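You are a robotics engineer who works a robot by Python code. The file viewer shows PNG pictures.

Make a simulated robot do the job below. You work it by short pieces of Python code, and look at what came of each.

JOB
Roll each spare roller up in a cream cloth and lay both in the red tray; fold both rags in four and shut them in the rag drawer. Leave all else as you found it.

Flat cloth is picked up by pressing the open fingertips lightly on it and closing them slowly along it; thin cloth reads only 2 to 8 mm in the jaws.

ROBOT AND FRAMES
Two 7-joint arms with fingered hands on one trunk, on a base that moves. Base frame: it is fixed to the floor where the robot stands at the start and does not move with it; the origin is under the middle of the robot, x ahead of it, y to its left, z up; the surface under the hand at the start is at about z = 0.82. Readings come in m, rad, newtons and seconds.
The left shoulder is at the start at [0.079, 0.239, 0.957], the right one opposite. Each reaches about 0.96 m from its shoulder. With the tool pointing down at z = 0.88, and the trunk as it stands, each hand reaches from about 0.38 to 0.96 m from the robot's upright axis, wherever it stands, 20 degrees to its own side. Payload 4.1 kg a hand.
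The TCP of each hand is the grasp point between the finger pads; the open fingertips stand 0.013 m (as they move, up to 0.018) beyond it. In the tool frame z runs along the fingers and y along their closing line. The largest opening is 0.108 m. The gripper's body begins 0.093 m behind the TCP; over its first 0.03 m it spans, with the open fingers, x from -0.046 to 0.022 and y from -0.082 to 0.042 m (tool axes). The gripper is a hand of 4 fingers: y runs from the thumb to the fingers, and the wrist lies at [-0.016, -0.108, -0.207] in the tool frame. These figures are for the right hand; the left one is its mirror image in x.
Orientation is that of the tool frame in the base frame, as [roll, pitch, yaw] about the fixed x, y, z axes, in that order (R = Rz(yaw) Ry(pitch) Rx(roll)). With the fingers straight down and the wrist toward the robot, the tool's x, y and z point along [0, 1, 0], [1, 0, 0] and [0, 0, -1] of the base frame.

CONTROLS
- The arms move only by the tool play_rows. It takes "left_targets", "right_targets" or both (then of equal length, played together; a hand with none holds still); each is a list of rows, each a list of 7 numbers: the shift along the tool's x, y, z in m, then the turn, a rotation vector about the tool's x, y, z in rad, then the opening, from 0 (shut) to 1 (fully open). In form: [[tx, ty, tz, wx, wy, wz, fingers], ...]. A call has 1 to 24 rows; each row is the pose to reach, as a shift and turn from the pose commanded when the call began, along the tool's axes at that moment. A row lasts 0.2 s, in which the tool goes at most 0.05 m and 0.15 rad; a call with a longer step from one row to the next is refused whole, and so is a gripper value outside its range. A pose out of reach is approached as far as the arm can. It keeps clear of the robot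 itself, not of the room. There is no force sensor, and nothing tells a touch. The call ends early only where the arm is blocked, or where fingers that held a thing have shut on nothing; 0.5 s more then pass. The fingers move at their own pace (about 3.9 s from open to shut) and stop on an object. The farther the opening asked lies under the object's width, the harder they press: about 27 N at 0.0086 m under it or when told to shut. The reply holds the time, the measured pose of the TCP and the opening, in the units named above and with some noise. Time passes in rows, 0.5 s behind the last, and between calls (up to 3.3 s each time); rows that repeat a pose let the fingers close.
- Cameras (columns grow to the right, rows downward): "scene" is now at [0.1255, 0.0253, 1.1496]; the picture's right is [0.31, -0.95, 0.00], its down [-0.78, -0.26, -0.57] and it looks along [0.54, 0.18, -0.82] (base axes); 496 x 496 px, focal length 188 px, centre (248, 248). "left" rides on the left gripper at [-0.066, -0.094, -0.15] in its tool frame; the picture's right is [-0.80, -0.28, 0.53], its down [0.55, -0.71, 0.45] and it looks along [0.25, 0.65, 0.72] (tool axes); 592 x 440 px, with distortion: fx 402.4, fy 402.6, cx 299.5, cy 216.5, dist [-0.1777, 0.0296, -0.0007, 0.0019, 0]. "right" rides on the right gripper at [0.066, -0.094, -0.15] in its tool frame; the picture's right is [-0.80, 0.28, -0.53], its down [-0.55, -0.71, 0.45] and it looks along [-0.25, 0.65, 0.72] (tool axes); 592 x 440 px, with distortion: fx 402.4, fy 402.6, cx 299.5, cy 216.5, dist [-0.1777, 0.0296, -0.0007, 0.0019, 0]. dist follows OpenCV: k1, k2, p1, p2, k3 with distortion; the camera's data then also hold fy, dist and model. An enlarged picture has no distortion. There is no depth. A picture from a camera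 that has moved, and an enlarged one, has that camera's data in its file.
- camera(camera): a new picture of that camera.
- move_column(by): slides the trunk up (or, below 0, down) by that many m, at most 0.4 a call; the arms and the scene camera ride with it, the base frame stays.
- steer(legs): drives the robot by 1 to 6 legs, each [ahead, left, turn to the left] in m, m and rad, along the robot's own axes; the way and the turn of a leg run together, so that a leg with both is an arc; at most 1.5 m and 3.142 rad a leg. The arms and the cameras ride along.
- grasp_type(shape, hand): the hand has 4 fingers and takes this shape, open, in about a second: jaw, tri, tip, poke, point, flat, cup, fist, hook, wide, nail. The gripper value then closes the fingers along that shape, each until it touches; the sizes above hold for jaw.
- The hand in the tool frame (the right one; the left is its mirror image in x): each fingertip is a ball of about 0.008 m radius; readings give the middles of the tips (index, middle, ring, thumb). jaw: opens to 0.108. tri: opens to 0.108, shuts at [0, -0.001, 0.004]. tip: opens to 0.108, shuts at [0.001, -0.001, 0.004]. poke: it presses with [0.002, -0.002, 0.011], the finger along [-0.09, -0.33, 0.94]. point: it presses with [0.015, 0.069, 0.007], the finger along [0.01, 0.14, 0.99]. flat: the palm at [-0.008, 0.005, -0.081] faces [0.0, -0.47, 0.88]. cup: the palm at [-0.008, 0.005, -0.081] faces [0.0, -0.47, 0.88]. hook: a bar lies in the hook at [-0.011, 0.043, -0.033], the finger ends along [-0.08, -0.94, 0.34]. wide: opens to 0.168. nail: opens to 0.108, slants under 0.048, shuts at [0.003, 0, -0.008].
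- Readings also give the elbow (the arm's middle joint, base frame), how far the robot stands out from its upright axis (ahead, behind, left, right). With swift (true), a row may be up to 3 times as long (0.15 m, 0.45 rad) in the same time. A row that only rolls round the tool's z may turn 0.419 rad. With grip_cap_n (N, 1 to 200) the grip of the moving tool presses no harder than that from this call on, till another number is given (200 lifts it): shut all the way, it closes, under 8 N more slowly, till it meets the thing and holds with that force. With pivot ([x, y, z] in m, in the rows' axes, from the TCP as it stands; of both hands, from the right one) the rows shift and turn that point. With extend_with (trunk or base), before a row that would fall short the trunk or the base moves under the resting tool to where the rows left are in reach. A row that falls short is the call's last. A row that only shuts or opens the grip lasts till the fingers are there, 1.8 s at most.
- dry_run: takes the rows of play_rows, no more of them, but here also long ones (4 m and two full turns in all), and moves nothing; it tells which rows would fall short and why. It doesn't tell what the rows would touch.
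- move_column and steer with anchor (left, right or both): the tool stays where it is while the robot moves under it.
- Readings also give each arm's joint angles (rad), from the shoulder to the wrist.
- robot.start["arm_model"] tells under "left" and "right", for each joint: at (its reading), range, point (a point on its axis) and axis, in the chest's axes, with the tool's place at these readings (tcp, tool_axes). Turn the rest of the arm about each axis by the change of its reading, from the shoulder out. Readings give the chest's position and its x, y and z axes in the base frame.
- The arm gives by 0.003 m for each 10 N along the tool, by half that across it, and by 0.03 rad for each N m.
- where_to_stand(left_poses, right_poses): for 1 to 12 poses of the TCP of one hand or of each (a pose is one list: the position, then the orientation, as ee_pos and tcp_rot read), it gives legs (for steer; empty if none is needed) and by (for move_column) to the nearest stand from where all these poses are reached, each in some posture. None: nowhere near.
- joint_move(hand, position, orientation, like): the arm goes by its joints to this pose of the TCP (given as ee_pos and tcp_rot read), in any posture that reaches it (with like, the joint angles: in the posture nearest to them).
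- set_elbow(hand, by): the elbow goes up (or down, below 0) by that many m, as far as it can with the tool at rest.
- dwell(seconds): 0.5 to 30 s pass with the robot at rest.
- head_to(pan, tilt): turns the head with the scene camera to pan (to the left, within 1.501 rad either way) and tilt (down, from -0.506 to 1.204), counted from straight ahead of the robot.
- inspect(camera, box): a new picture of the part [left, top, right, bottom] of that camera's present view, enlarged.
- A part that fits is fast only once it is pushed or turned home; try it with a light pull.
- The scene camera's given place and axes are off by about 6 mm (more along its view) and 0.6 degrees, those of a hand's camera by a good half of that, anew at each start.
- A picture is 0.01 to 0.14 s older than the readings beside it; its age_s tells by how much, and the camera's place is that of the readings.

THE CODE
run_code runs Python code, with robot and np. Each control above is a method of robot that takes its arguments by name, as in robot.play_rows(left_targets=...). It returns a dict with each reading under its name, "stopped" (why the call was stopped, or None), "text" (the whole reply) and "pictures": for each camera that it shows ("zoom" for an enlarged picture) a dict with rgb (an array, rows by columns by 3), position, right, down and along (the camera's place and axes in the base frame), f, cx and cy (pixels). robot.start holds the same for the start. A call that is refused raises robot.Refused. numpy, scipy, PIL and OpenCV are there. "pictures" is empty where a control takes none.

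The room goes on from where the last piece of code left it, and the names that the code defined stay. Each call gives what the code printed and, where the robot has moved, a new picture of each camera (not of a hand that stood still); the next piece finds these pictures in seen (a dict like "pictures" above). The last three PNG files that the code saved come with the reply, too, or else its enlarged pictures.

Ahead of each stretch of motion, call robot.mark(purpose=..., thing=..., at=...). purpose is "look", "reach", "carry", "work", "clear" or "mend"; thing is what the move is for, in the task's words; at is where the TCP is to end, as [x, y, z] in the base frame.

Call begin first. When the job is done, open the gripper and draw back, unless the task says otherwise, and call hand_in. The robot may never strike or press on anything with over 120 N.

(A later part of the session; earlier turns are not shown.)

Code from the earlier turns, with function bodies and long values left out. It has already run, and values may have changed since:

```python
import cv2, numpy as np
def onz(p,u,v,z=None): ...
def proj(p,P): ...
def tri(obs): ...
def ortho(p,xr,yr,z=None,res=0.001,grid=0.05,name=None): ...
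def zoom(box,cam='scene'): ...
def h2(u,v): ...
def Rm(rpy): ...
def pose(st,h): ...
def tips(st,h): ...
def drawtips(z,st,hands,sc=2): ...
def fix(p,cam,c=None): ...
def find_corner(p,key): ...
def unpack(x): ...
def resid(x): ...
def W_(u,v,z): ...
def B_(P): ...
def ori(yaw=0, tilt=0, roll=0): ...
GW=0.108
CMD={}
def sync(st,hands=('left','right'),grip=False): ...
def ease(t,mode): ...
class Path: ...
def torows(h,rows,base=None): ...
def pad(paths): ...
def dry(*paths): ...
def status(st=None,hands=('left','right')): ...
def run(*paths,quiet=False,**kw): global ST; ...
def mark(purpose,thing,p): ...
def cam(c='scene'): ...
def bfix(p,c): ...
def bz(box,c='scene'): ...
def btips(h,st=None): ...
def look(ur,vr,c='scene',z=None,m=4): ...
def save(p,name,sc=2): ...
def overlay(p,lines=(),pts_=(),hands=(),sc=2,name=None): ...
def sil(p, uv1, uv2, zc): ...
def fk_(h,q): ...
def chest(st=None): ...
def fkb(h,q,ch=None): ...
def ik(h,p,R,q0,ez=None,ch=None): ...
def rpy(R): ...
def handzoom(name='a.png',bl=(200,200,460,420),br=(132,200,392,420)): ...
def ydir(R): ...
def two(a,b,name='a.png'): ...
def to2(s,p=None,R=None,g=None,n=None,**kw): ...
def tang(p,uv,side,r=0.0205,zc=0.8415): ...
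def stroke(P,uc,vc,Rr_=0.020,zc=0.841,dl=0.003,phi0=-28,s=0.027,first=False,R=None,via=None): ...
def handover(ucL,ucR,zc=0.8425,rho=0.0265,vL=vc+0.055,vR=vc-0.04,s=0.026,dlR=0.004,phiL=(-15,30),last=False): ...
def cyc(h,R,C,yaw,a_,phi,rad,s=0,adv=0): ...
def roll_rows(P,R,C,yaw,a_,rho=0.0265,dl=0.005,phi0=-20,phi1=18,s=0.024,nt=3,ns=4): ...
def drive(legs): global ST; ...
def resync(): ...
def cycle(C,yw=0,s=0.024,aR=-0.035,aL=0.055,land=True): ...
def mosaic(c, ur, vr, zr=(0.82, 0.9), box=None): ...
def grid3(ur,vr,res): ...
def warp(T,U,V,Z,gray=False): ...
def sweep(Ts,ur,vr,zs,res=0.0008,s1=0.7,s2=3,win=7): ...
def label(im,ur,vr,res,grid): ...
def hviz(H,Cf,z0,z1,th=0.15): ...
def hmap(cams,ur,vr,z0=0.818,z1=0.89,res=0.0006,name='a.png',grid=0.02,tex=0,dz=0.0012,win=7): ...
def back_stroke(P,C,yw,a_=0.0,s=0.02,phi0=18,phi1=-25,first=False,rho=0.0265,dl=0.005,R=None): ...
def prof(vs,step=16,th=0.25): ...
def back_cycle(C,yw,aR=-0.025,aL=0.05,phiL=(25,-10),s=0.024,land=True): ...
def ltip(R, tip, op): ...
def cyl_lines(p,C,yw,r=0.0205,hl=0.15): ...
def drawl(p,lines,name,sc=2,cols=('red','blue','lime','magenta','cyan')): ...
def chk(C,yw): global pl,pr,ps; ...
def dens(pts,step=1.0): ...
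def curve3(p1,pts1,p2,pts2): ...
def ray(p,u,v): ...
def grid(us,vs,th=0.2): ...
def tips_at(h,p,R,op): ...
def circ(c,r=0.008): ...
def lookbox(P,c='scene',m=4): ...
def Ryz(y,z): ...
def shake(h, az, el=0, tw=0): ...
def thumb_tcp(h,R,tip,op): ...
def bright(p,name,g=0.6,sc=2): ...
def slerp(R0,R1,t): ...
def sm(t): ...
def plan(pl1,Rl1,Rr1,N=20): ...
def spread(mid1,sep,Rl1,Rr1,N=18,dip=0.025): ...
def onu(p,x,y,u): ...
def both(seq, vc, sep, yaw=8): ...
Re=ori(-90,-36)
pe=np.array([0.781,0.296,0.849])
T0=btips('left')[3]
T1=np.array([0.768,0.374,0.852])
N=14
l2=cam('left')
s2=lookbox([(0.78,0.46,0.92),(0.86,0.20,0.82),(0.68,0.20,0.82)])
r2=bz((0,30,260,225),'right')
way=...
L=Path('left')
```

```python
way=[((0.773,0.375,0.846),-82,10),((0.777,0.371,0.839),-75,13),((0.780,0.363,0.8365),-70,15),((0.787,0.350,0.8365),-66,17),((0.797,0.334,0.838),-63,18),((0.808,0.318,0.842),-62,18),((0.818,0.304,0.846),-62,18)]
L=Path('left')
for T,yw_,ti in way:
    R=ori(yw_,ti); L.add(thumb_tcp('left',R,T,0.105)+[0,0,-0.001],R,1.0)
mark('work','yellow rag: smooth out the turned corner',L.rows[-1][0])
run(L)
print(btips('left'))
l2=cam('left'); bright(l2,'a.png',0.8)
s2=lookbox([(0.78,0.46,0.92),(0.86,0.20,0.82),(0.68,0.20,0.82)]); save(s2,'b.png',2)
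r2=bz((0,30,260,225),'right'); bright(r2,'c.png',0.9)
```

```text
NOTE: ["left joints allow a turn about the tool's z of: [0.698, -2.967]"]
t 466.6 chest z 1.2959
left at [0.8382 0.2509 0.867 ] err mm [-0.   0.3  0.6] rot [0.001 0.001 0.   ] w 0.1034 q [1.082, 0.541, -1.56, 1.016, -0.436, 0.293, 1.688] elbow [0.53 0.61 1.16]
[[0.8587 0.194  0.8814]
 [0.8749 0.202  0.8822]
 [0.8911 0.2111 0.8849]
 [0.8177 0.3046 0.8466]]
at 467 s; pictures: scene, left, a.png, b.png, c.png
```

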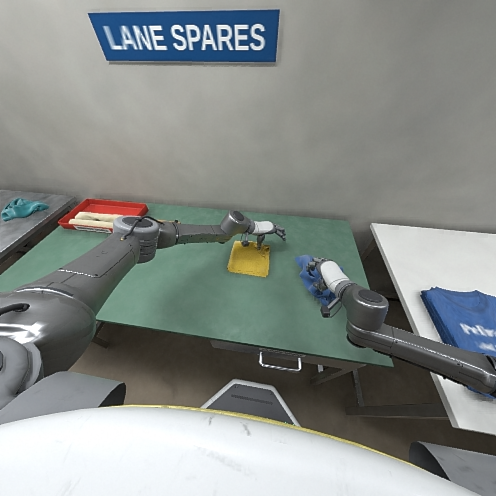

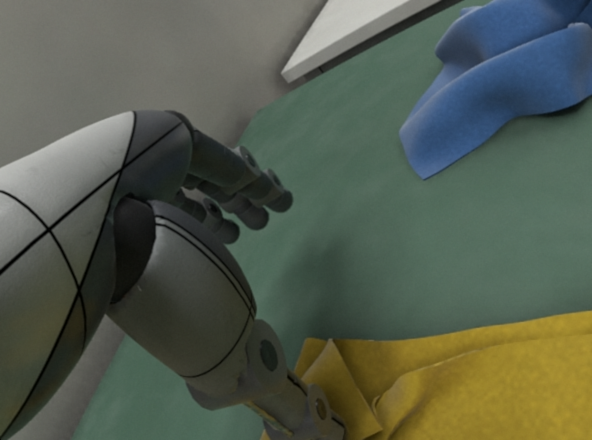

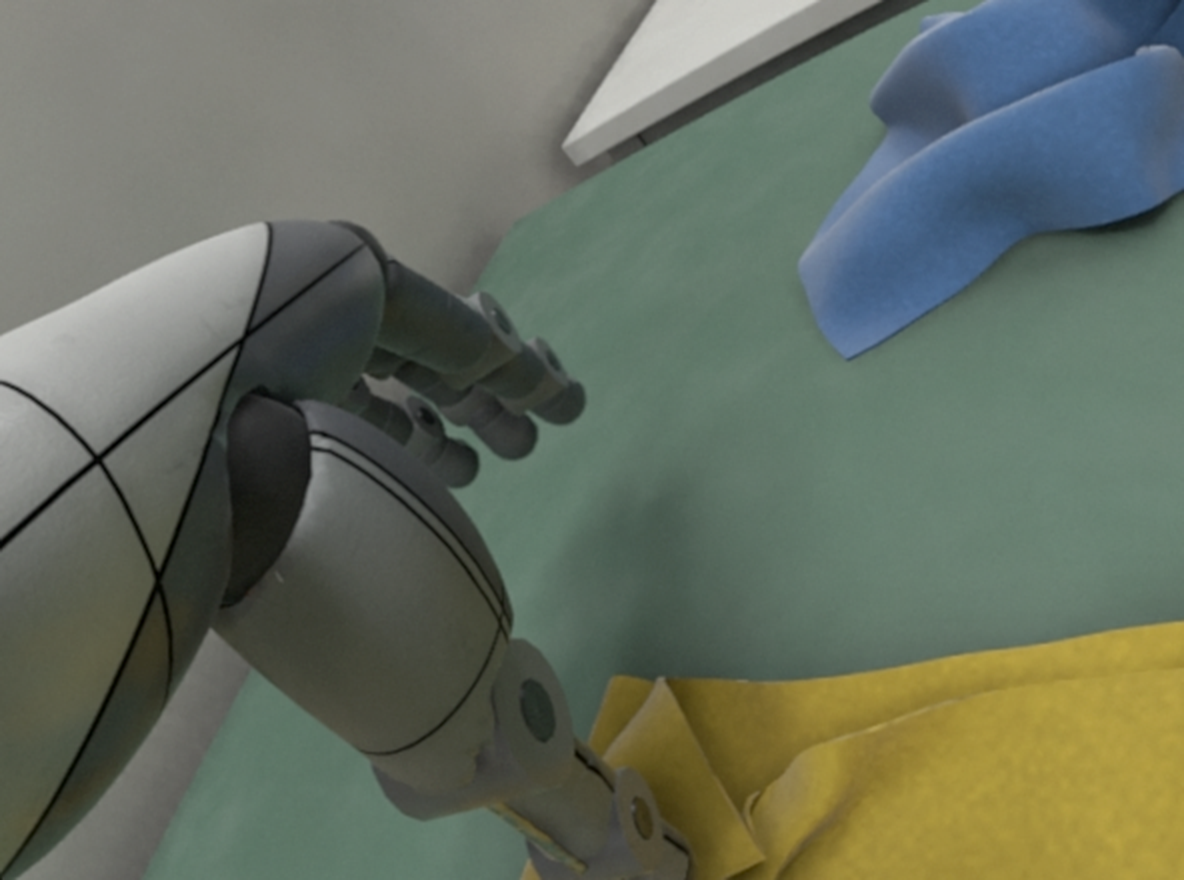

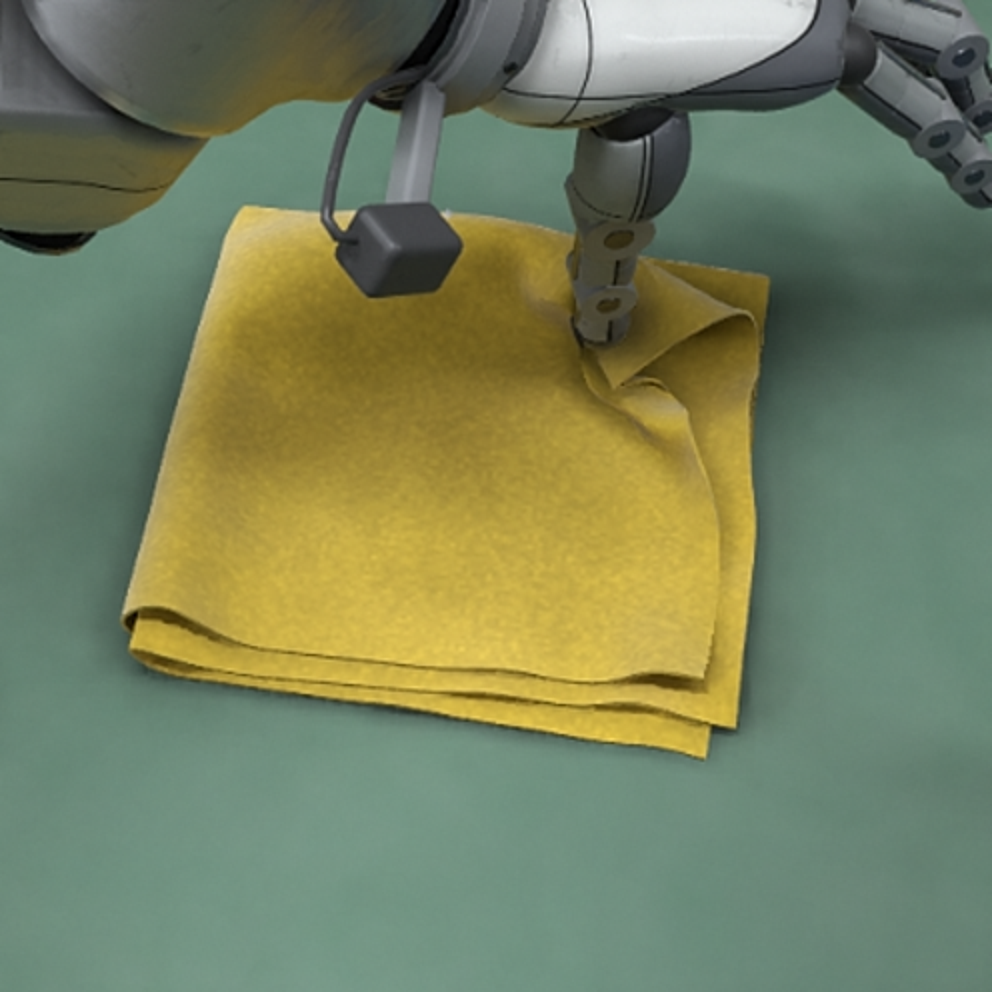

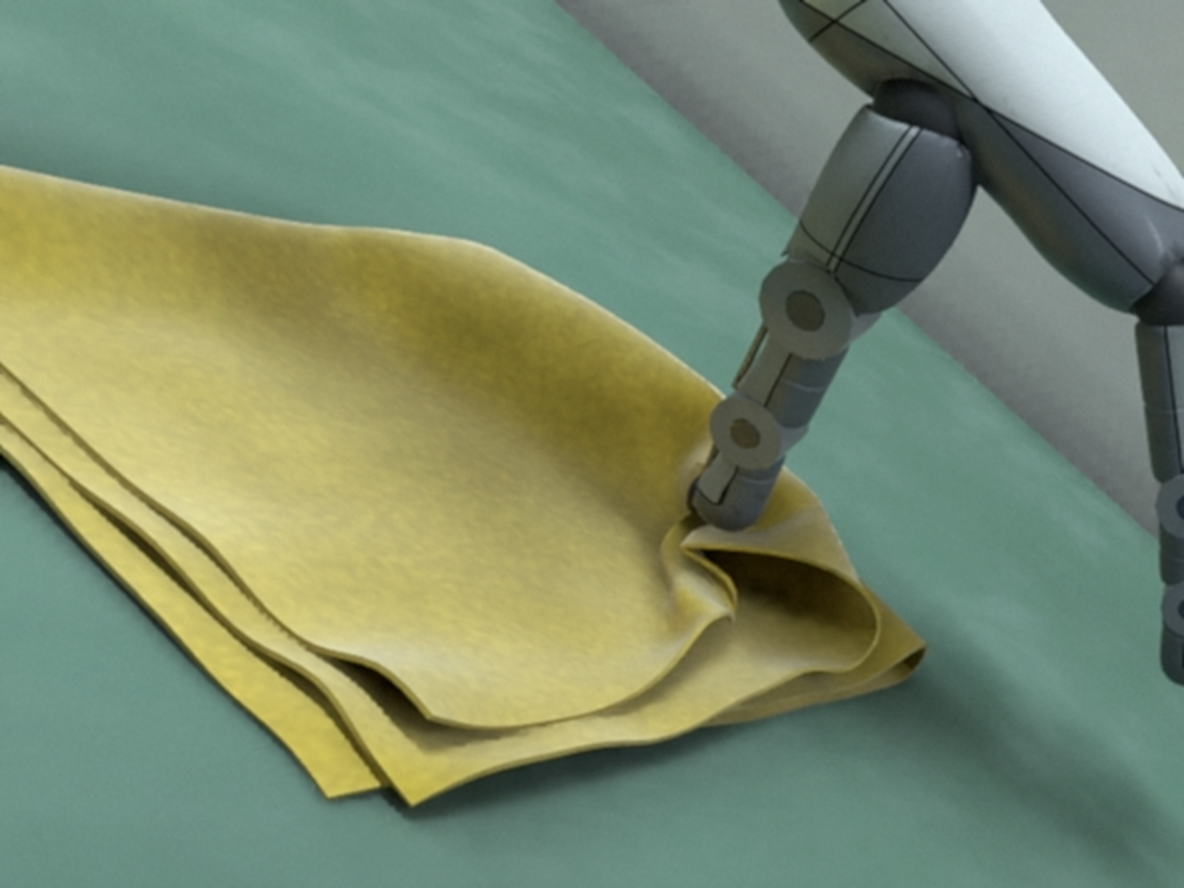

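```python
way=[((0.826,0.293,0.8465),-62,18),((0.836,0.279,0.8475),-62,18),((0.846,0.264,0.8475),-62,18),((0.855,0.250,0.847),-62,18),((0.862,0.238,0.847),-62,18),((0.867,0.230,0.852),-62,18)]
L=Path('left')
for T,yw_,ti in way:
    R=ori(yw_,ti); L.add(thumb_tcp('left',R,T,0.105)+[0,0,-0.001],R,1.0)
run(L)
print(btips('left'))
l2=cam('left'); bright(l2,'a.png',0.8)
s2=lookbox([(0.78,0.46,0.92),(0.86,0.20,0.82),(0.68,0.20,0.82)]); save(s2,'b.png',2)
r2=bz((0,30,260,225),'right'); bright(r2,'c.png',0.9)
```

```text
NOTE: ["left joints allow a turn about the tool's z of: [0.175, -2.094]"]
t 468.3 chest z 1.2959
left at [0.8873 0.1761 0.8726] err mm [ 0.1 -0.4  0.2] rot [ 0.     0.003 -0.001] w 0.1034 q [1.157, 0.25, -1.58, 0.571, -0.328, 0.452, 1.641] elbow [0.54 0.49 1.15]
[[0.9078 0.1192 0.887 ]
 [0.9241 0.1272 0.8878]
 [0.9402 0.1363 0.8905]
 [0.8669 0.2299 0.8521]]
at 468 s; pictures: scene, left, a.png, b.png, c.png
```

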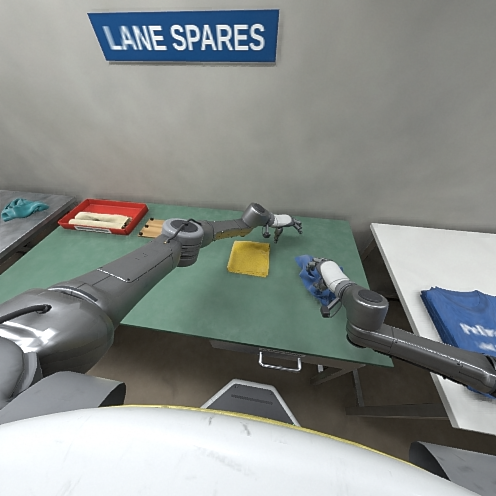

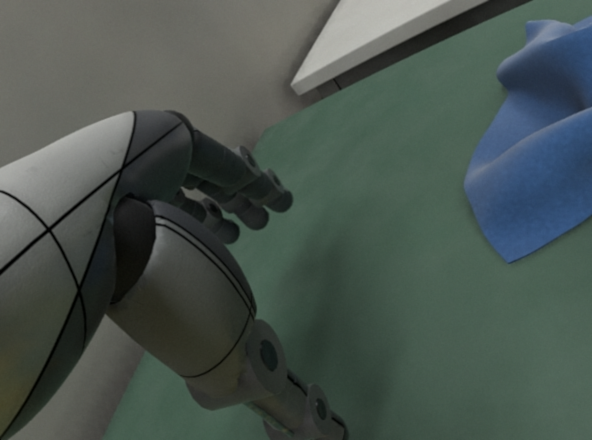

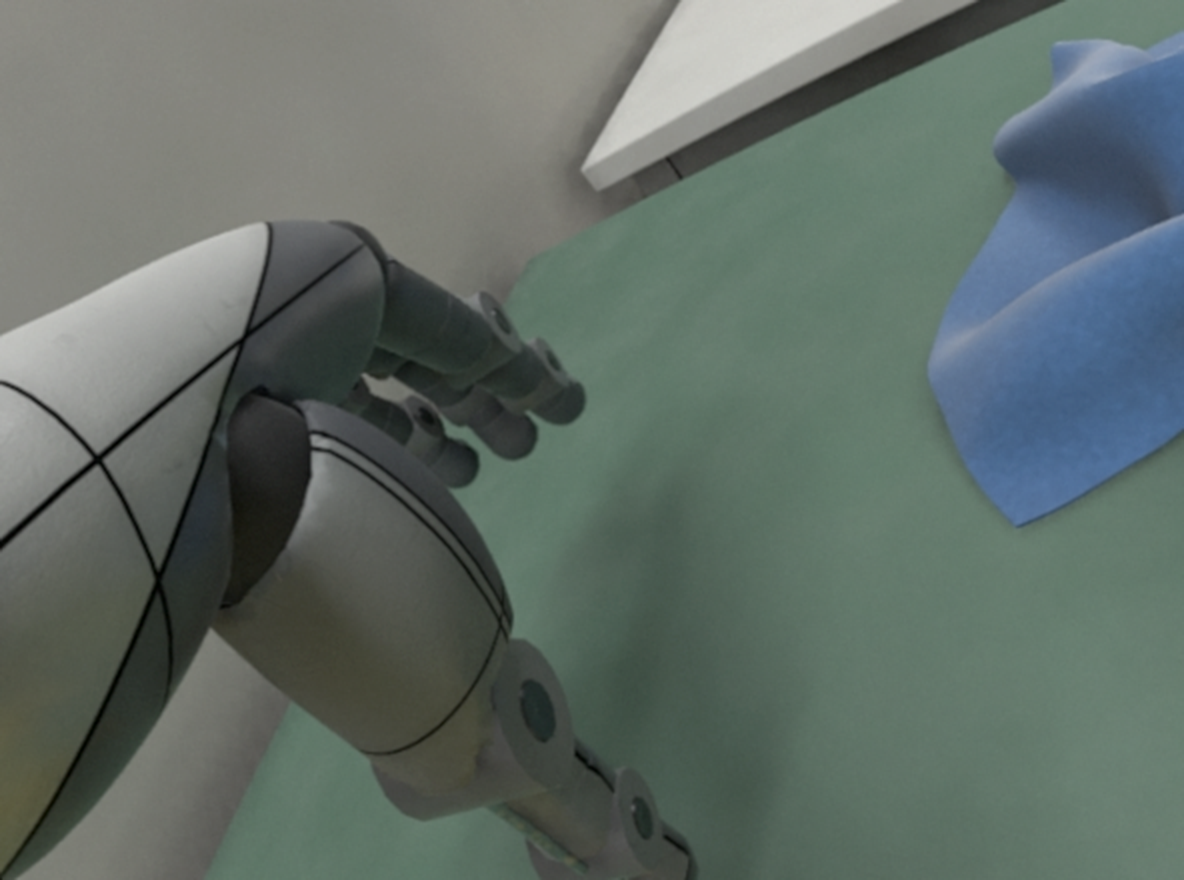

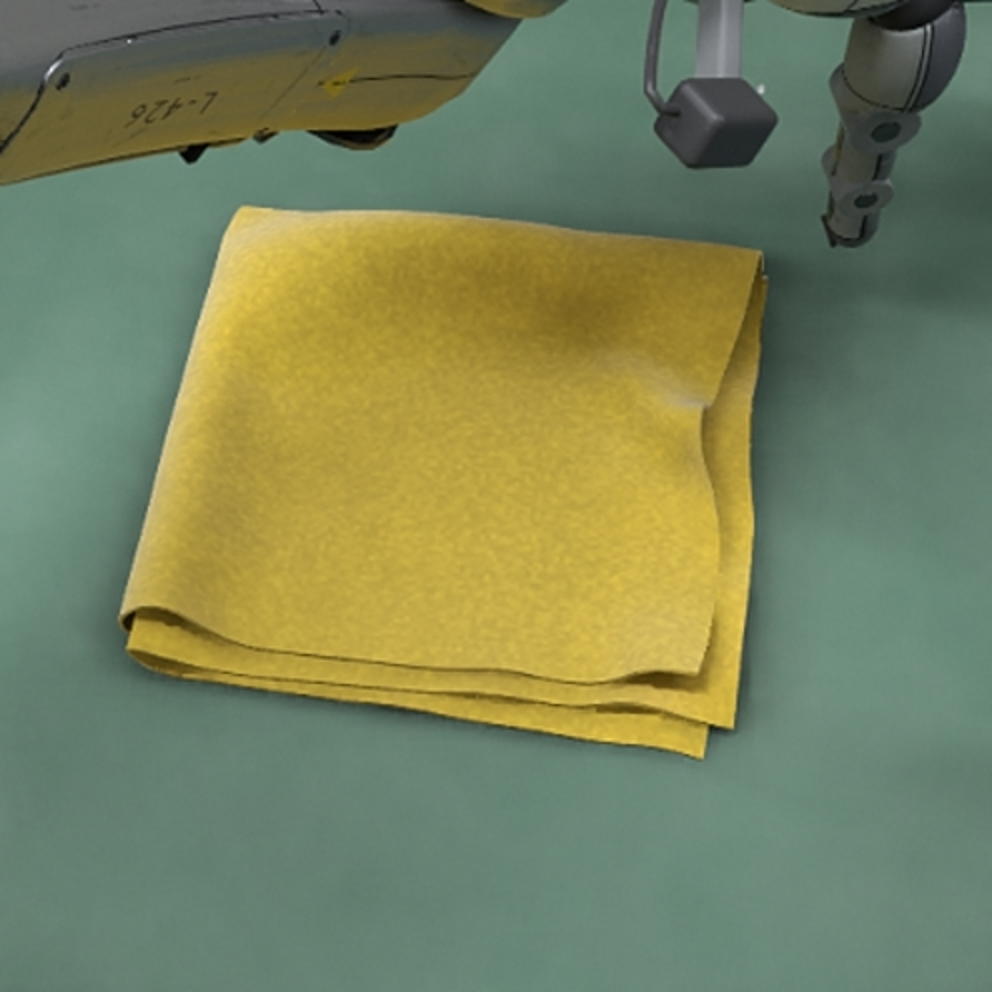

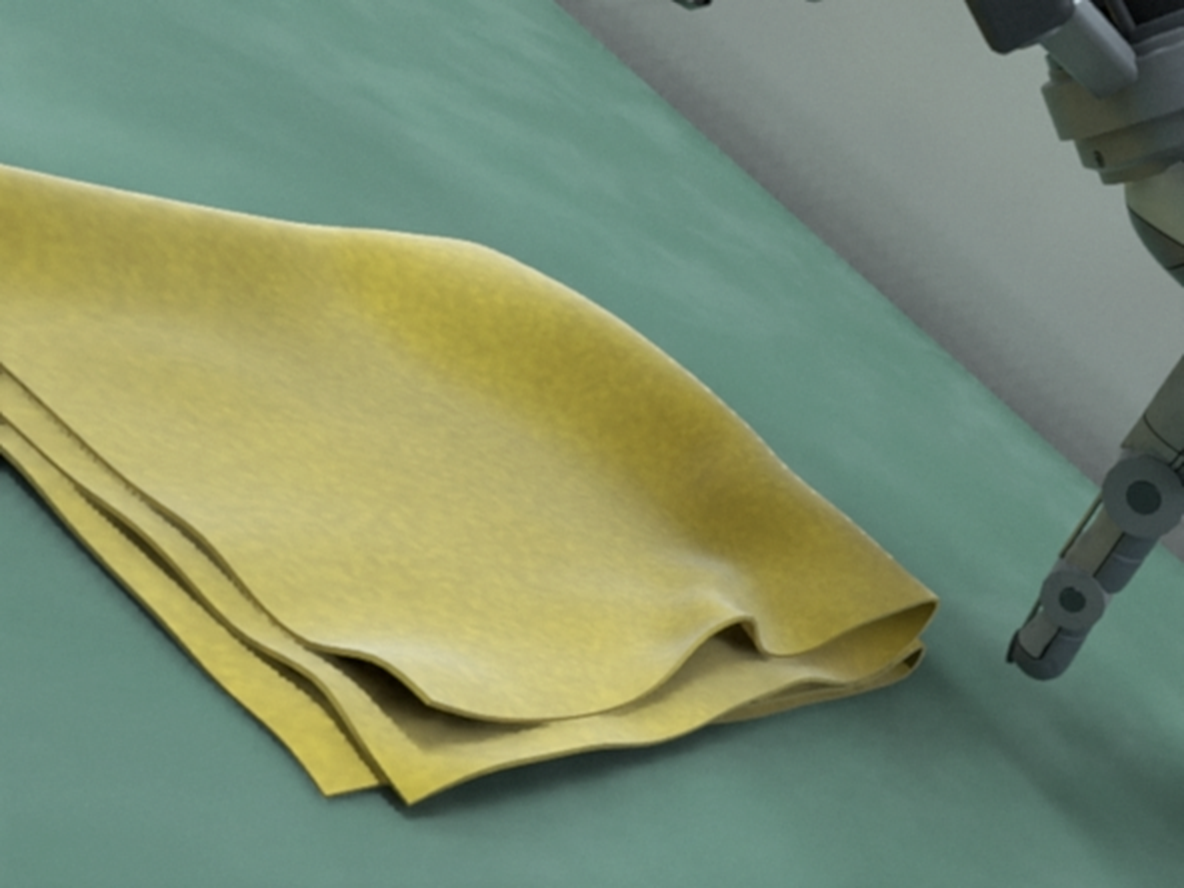

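```python
bs0=look((0.55,0.85),(-0.12,0.17),'scene',0.85); bright(bs0,'a.png',0.8)
bl0=cam('left'); br0=cam('right')
bright(br0,'b.png',0.8)
d0=lookbox([(0.42,0.45,0.8),(0.35,-0.15,0.6)]); bright(d0,'c.png',0.6)
```

```text
at 468 s; pictures: a.png, b.png, c.png
```

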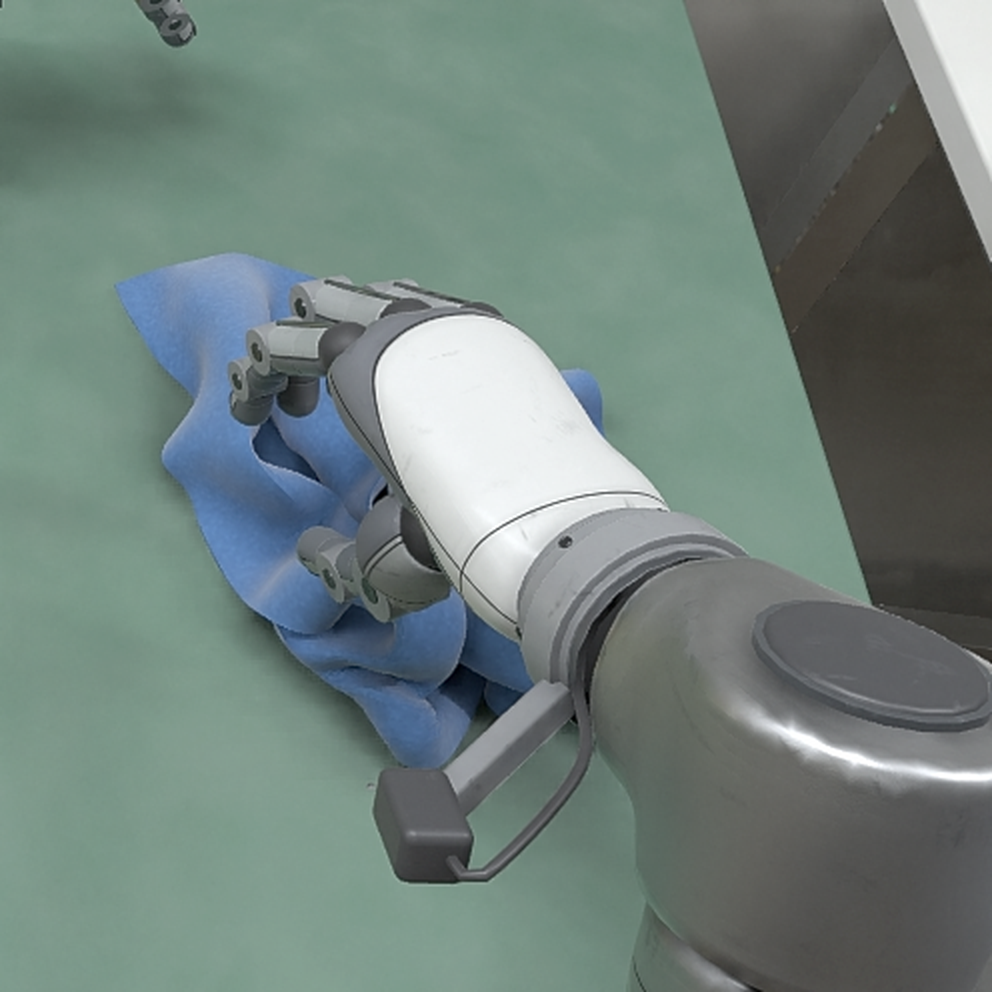

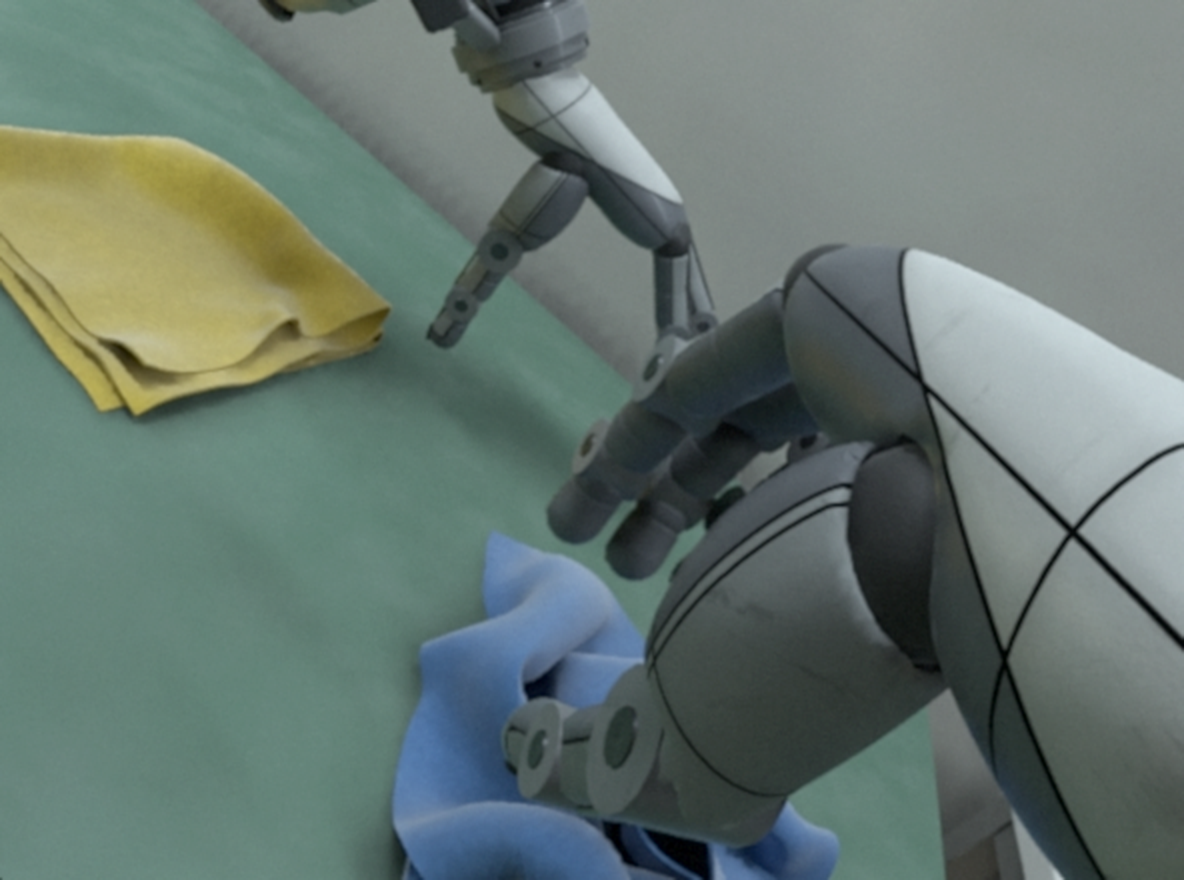

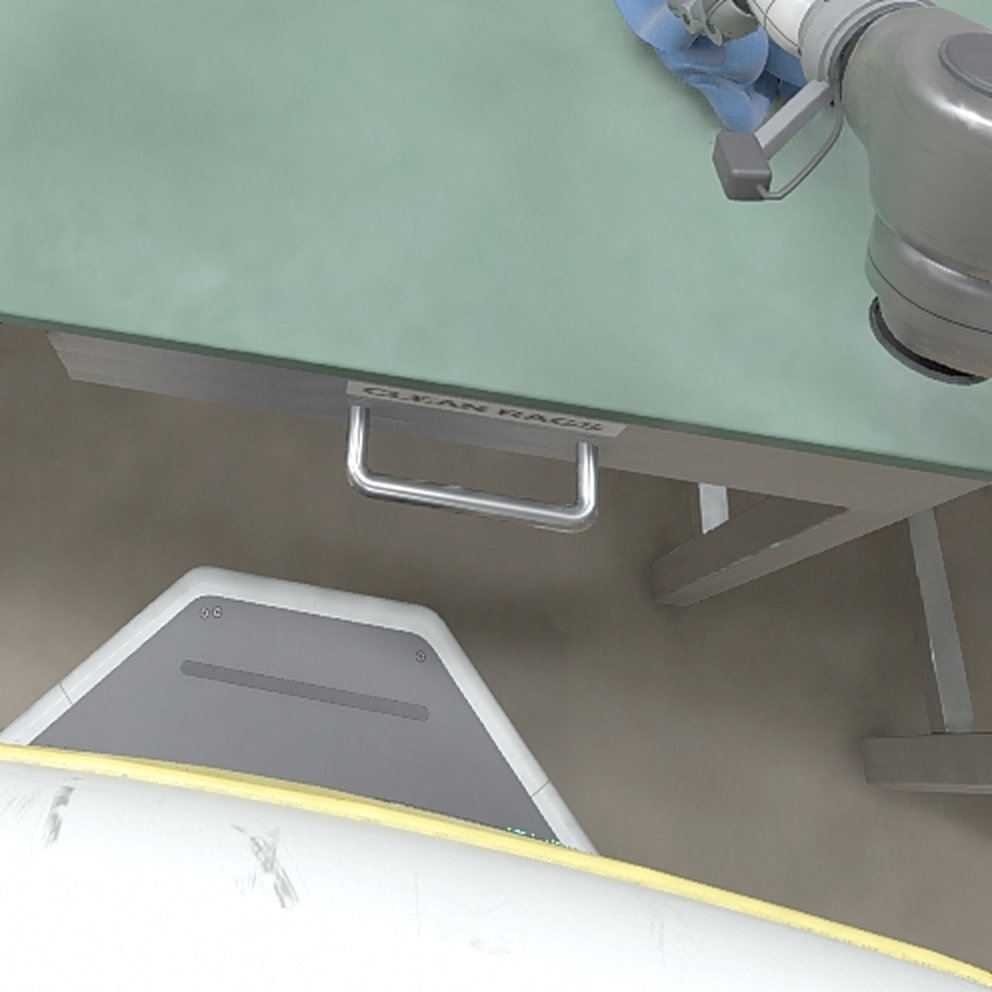

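```python
mark('reach','blue rag',(0.72,0.24,0.97))
L=Path('left').to((0.73,0.375,0.97),ori(-25,8),0.03/GW,via=[(0.86,0.21,0.93)],n=14)
Rr=Path('right').to((0.61,0.0,1.0),ori(30,8),0.04/GW,n=10)
r=dry(L,Rr)
run(L,Rr)
drive([[0.0,-0.135,0.0]]); resync()
print(chest()[0])
bs1=look((0.55,0.85),(-0.12,0.17),'scene',0.85); bright(bs1,'a.png',0.8)
bl1=cam('left'); br1=cam('right')
bright(bl1,'b.png',0.8); bright(br1,'c.png',0.8)
d1=lookbox([(0.42,0.45,0.8),(0.35,-0.15,0.6)])
```

```text
14 rows; every row is in reach
left fingertips at the last pose, as now bent (base frame): [[0.8, 0.293, 0.975], [0.81, 0.308, 0.975], [0.819, 0.325, 0.979], [0.702, 0.365, 0.96]]
right fingertips at the last pose, as now bent (base frame): [[0.63, -0.015, 1.001], [0.639, -0.032, 1.001], [0.646, -0.048, 1.005], [0.585, -0.049, 0.994]]
NOTE: ["left joints allow a turn about the tool's z of: [6.283, -1.92]", "right joints allow a turn about the tool's z of: [1.92, -0.524]"]
t 472.1 chest z 1.2967
left at [0.7293 0.3755 0.971 ] err mm [-0.7  0.5  1. ] rot [0.    0.    0.002] w 0.0282 q [1.665, 0.92, -2.281, 2.014, 0.007, -0.637, 2.142] elbow [0.53 0.68 1.39]
right at [0.6095 0.0017 1.0011] err mm [-0.5  1.7  1.1] rot [ 0.001 -0.003  0.004] w 0.0377 q [0.719, 1.506, -1.283, 2.414, 0.323, -0.646, 1.155] elbow [ 0.3  -0.34  1.29]
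None 474.1 [0.1049 0.1237 0.    ] -0.064 [0.1096 0.1245 1.2968]
left at [0.7285 0.2399 0.9709] err mm [-1.8  3.6  0.9] rot [0.    0.    0.006] w 0.0282 q [1.665, 0.92, -2.283, 2.014, 0.007, -0.637, 2.142] elbow [0.52 0.55 1.39]
right at [ 0.6103 -0.1338  1.0015] err mm [-0.1  4.9  1.5] rot [ 0.002 -0.003  0.005] w 0.0377 q [0.721, 1.504, -1.283, 2.416, 0.325, -0.648, 1.155] elbow [ 0.3  -0.48  1.29]
[0.1096 0.1245 1.2968]
at 474 s; pictures: scene, right, left, a.png, b.png, c.png
```

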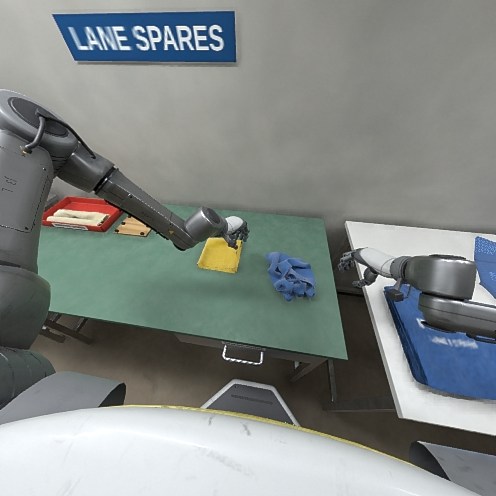

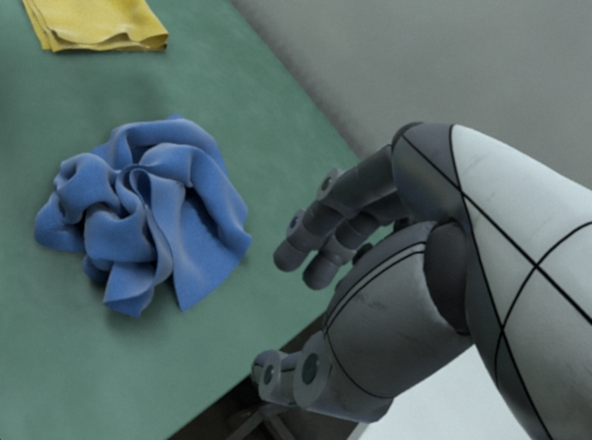

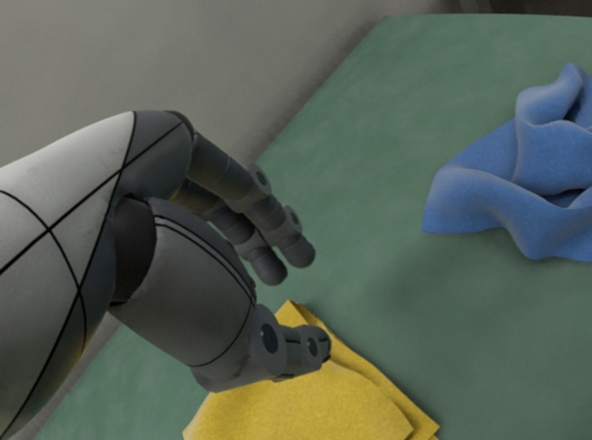

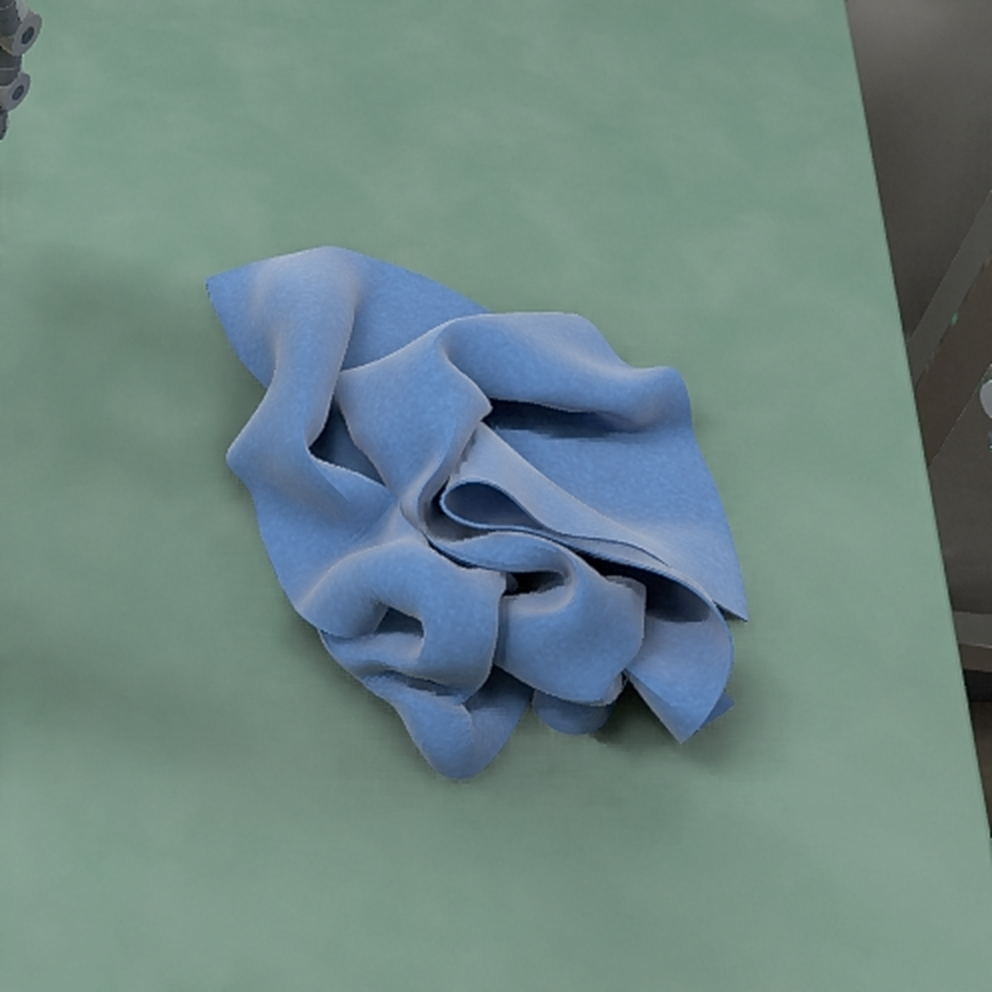

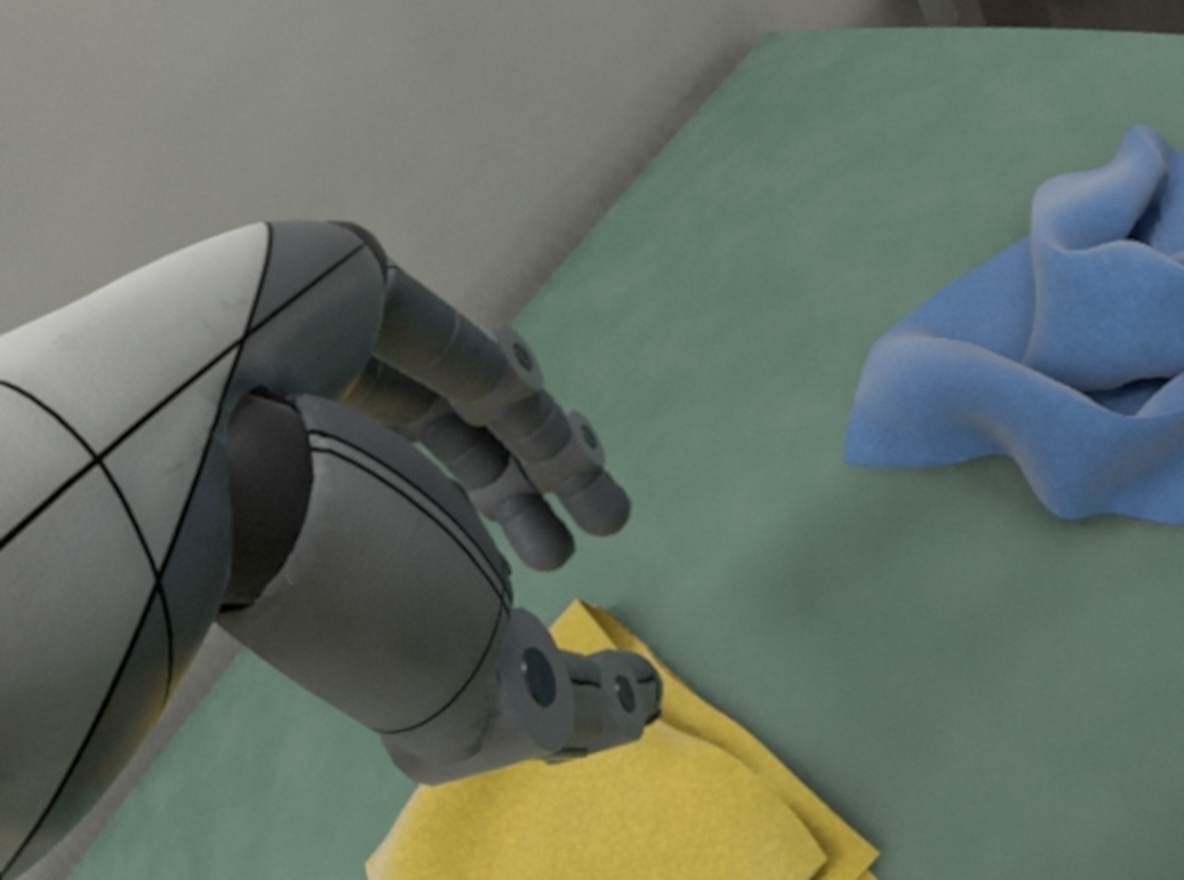

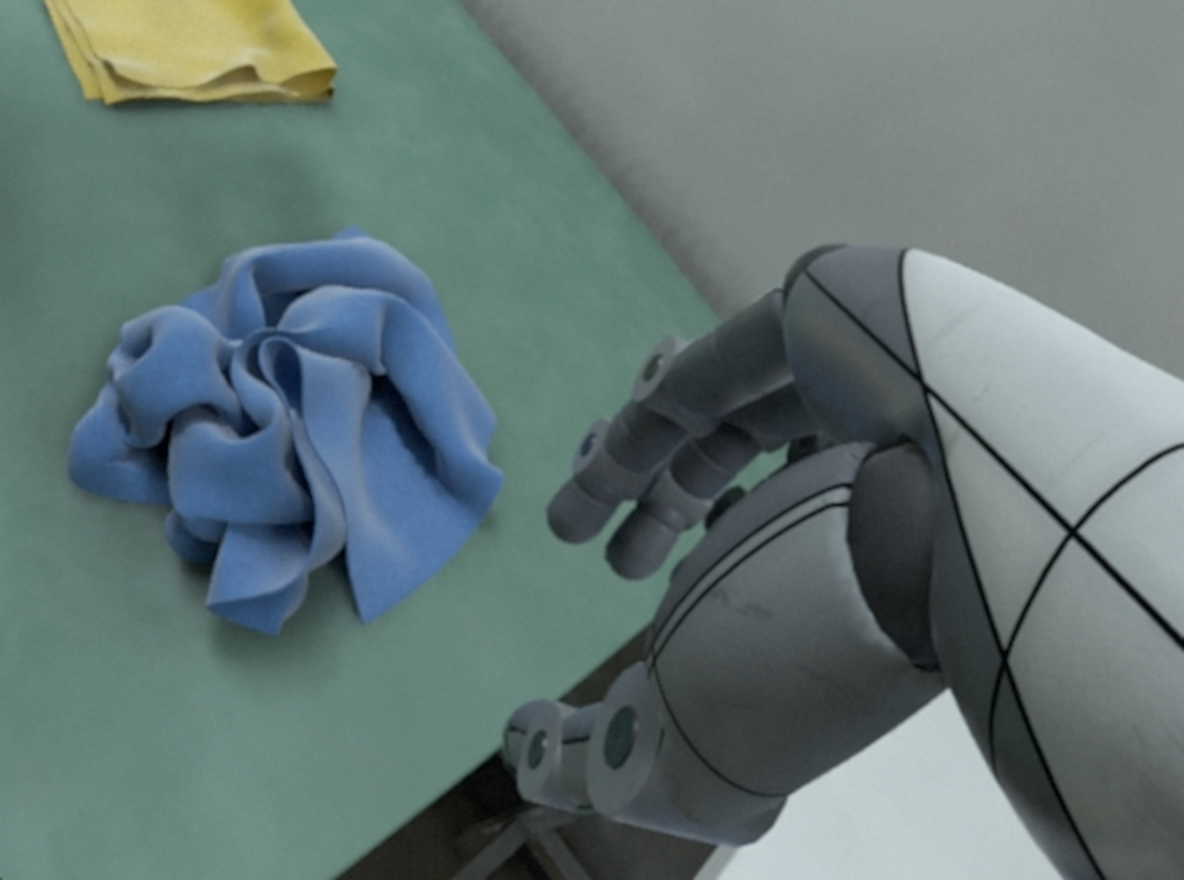

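```python
A,e=tri([(bs1,*h2(207,281)),(bl1,*h2(844,462))]); print('A',A,e)
B,e=tri([(bs1,*h2(748,622)),(br1,*h2(364,622))]); print('B',B,e)
print('C',tri([(bs1,*h2(682,743)),(br1,*h2(207,605))]))
print('D',tri([(bs1,*h2(733,706)),(br1,*h2(277,633))]))
print('A far'); curve3(bl1,[(850,420),(862,375),(880,338),(920,303),(970,270),(1025,240)],bs1,[(207,281),(260,262),(300,252),(330,247),(365,255),(420,277),(490,313)])
print('A near'); curve3(bl1,[(900,464),(950,462),(1005,455),(1035,490),(1065,518),(1120,515)],bs1,[(207,281),(222,320),(242,360),(267,388),(250,420),(227,458),(250,495),(265,545)])
print('B right'); curve3(br1,[(400,597),(440,568),(475,528),(497,490)],bs1,[(748,622),(735,560),(722,510),(700,455),(690,425)])
print('B-C'); curve3(br1,[(352,585),(346,545),(342,505),(325,465)],bs1,[(748,622),(720,608),(690,585),(665,562),(640,546),(580,537),(540,525),(500,490)])
zA=look((A[0]-0.09,A[0]+0.04),(A[1]-0.09,A[1]+0.04),'scene',0.83); zB=look((B[0]-0.04,B[0]+0.09),(B[1]-0.04,B[1]+0.09),'scene',0.83)
two(zA,zB,'a.png')
a=bz((60,130,300,340),'right'); bright(a,'b.png',0.7)
a=bz((392,90,592,280),'left'); bright(a,'c.png',0.7)
```

```text
A [0.8079 0.1375 0.8187] [5.593572222951385e-05, 5.5935722229355625e-05]
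B [ 0.6665 -0.0823  0.8247] [0.0002139588810617381, 0.00021395888106167]
C (array([ 0.6034, -0.0498,  0.84  ]), [0.00022621980837162856, 0.00022621980837180856])
D (array([ 0.6246, -0.0708,  0.8342]), [0.00047073021005755104, 0.0004707302100574838])
A far
(850, 420) [0.8178 0.1192 0.821 ] 0.1
(862, 375) [0.8234 0.0992 0.827 ] 0.0
(880, 338) [0.8154 0.0865 0.8424] 0.1
(920, 303) [0.7641 0.0982 0.8983] 0.0
(970, 270) [0.8056 0.0332 0.8327] 0.0
(1025, 240) [0.6904 0.1215 0.9732] 0.1
A near
(900, 464) [0.7828 0.1277 0.8206] 0.1
(950, 462) [0.7635 0.1179 0.8215] 0.0
(1005, 455) [0.741  0.1091 0.8298] 0.0
(1035, 490) [0.7244 0.1157 0.8264] 0.2
(1065, 518) [0.7104 0.119  0.8219] 0.1
(1120, 515) [0.6935 0.1095 0.823 ] 0.0
B right
(400, 597) [ 0.6898 -0.0801  0.8242] 0.0
(440, 568) [ 0.7193 -0.0768  0.8221] 0.0
(475, 528) [ 0.7495 -0.0677  0.8251] 0.0
(497, 490) [ 0.7431 -0.061   0.8527] 12.9
B-C
(352, 585) [ 0.6656 -0.0673  0.8351] 0.0
(346, 545) [ 0.6663 -0.0533  0.8475] 0.0
(342, 505) [ 0.6683 -0.0398  0.8586] 0.1
(325, 465) [ 0.6577 -0.0288  0.8799] 0.0
at 474 s; pictures: a.png, b.png, c.png
```

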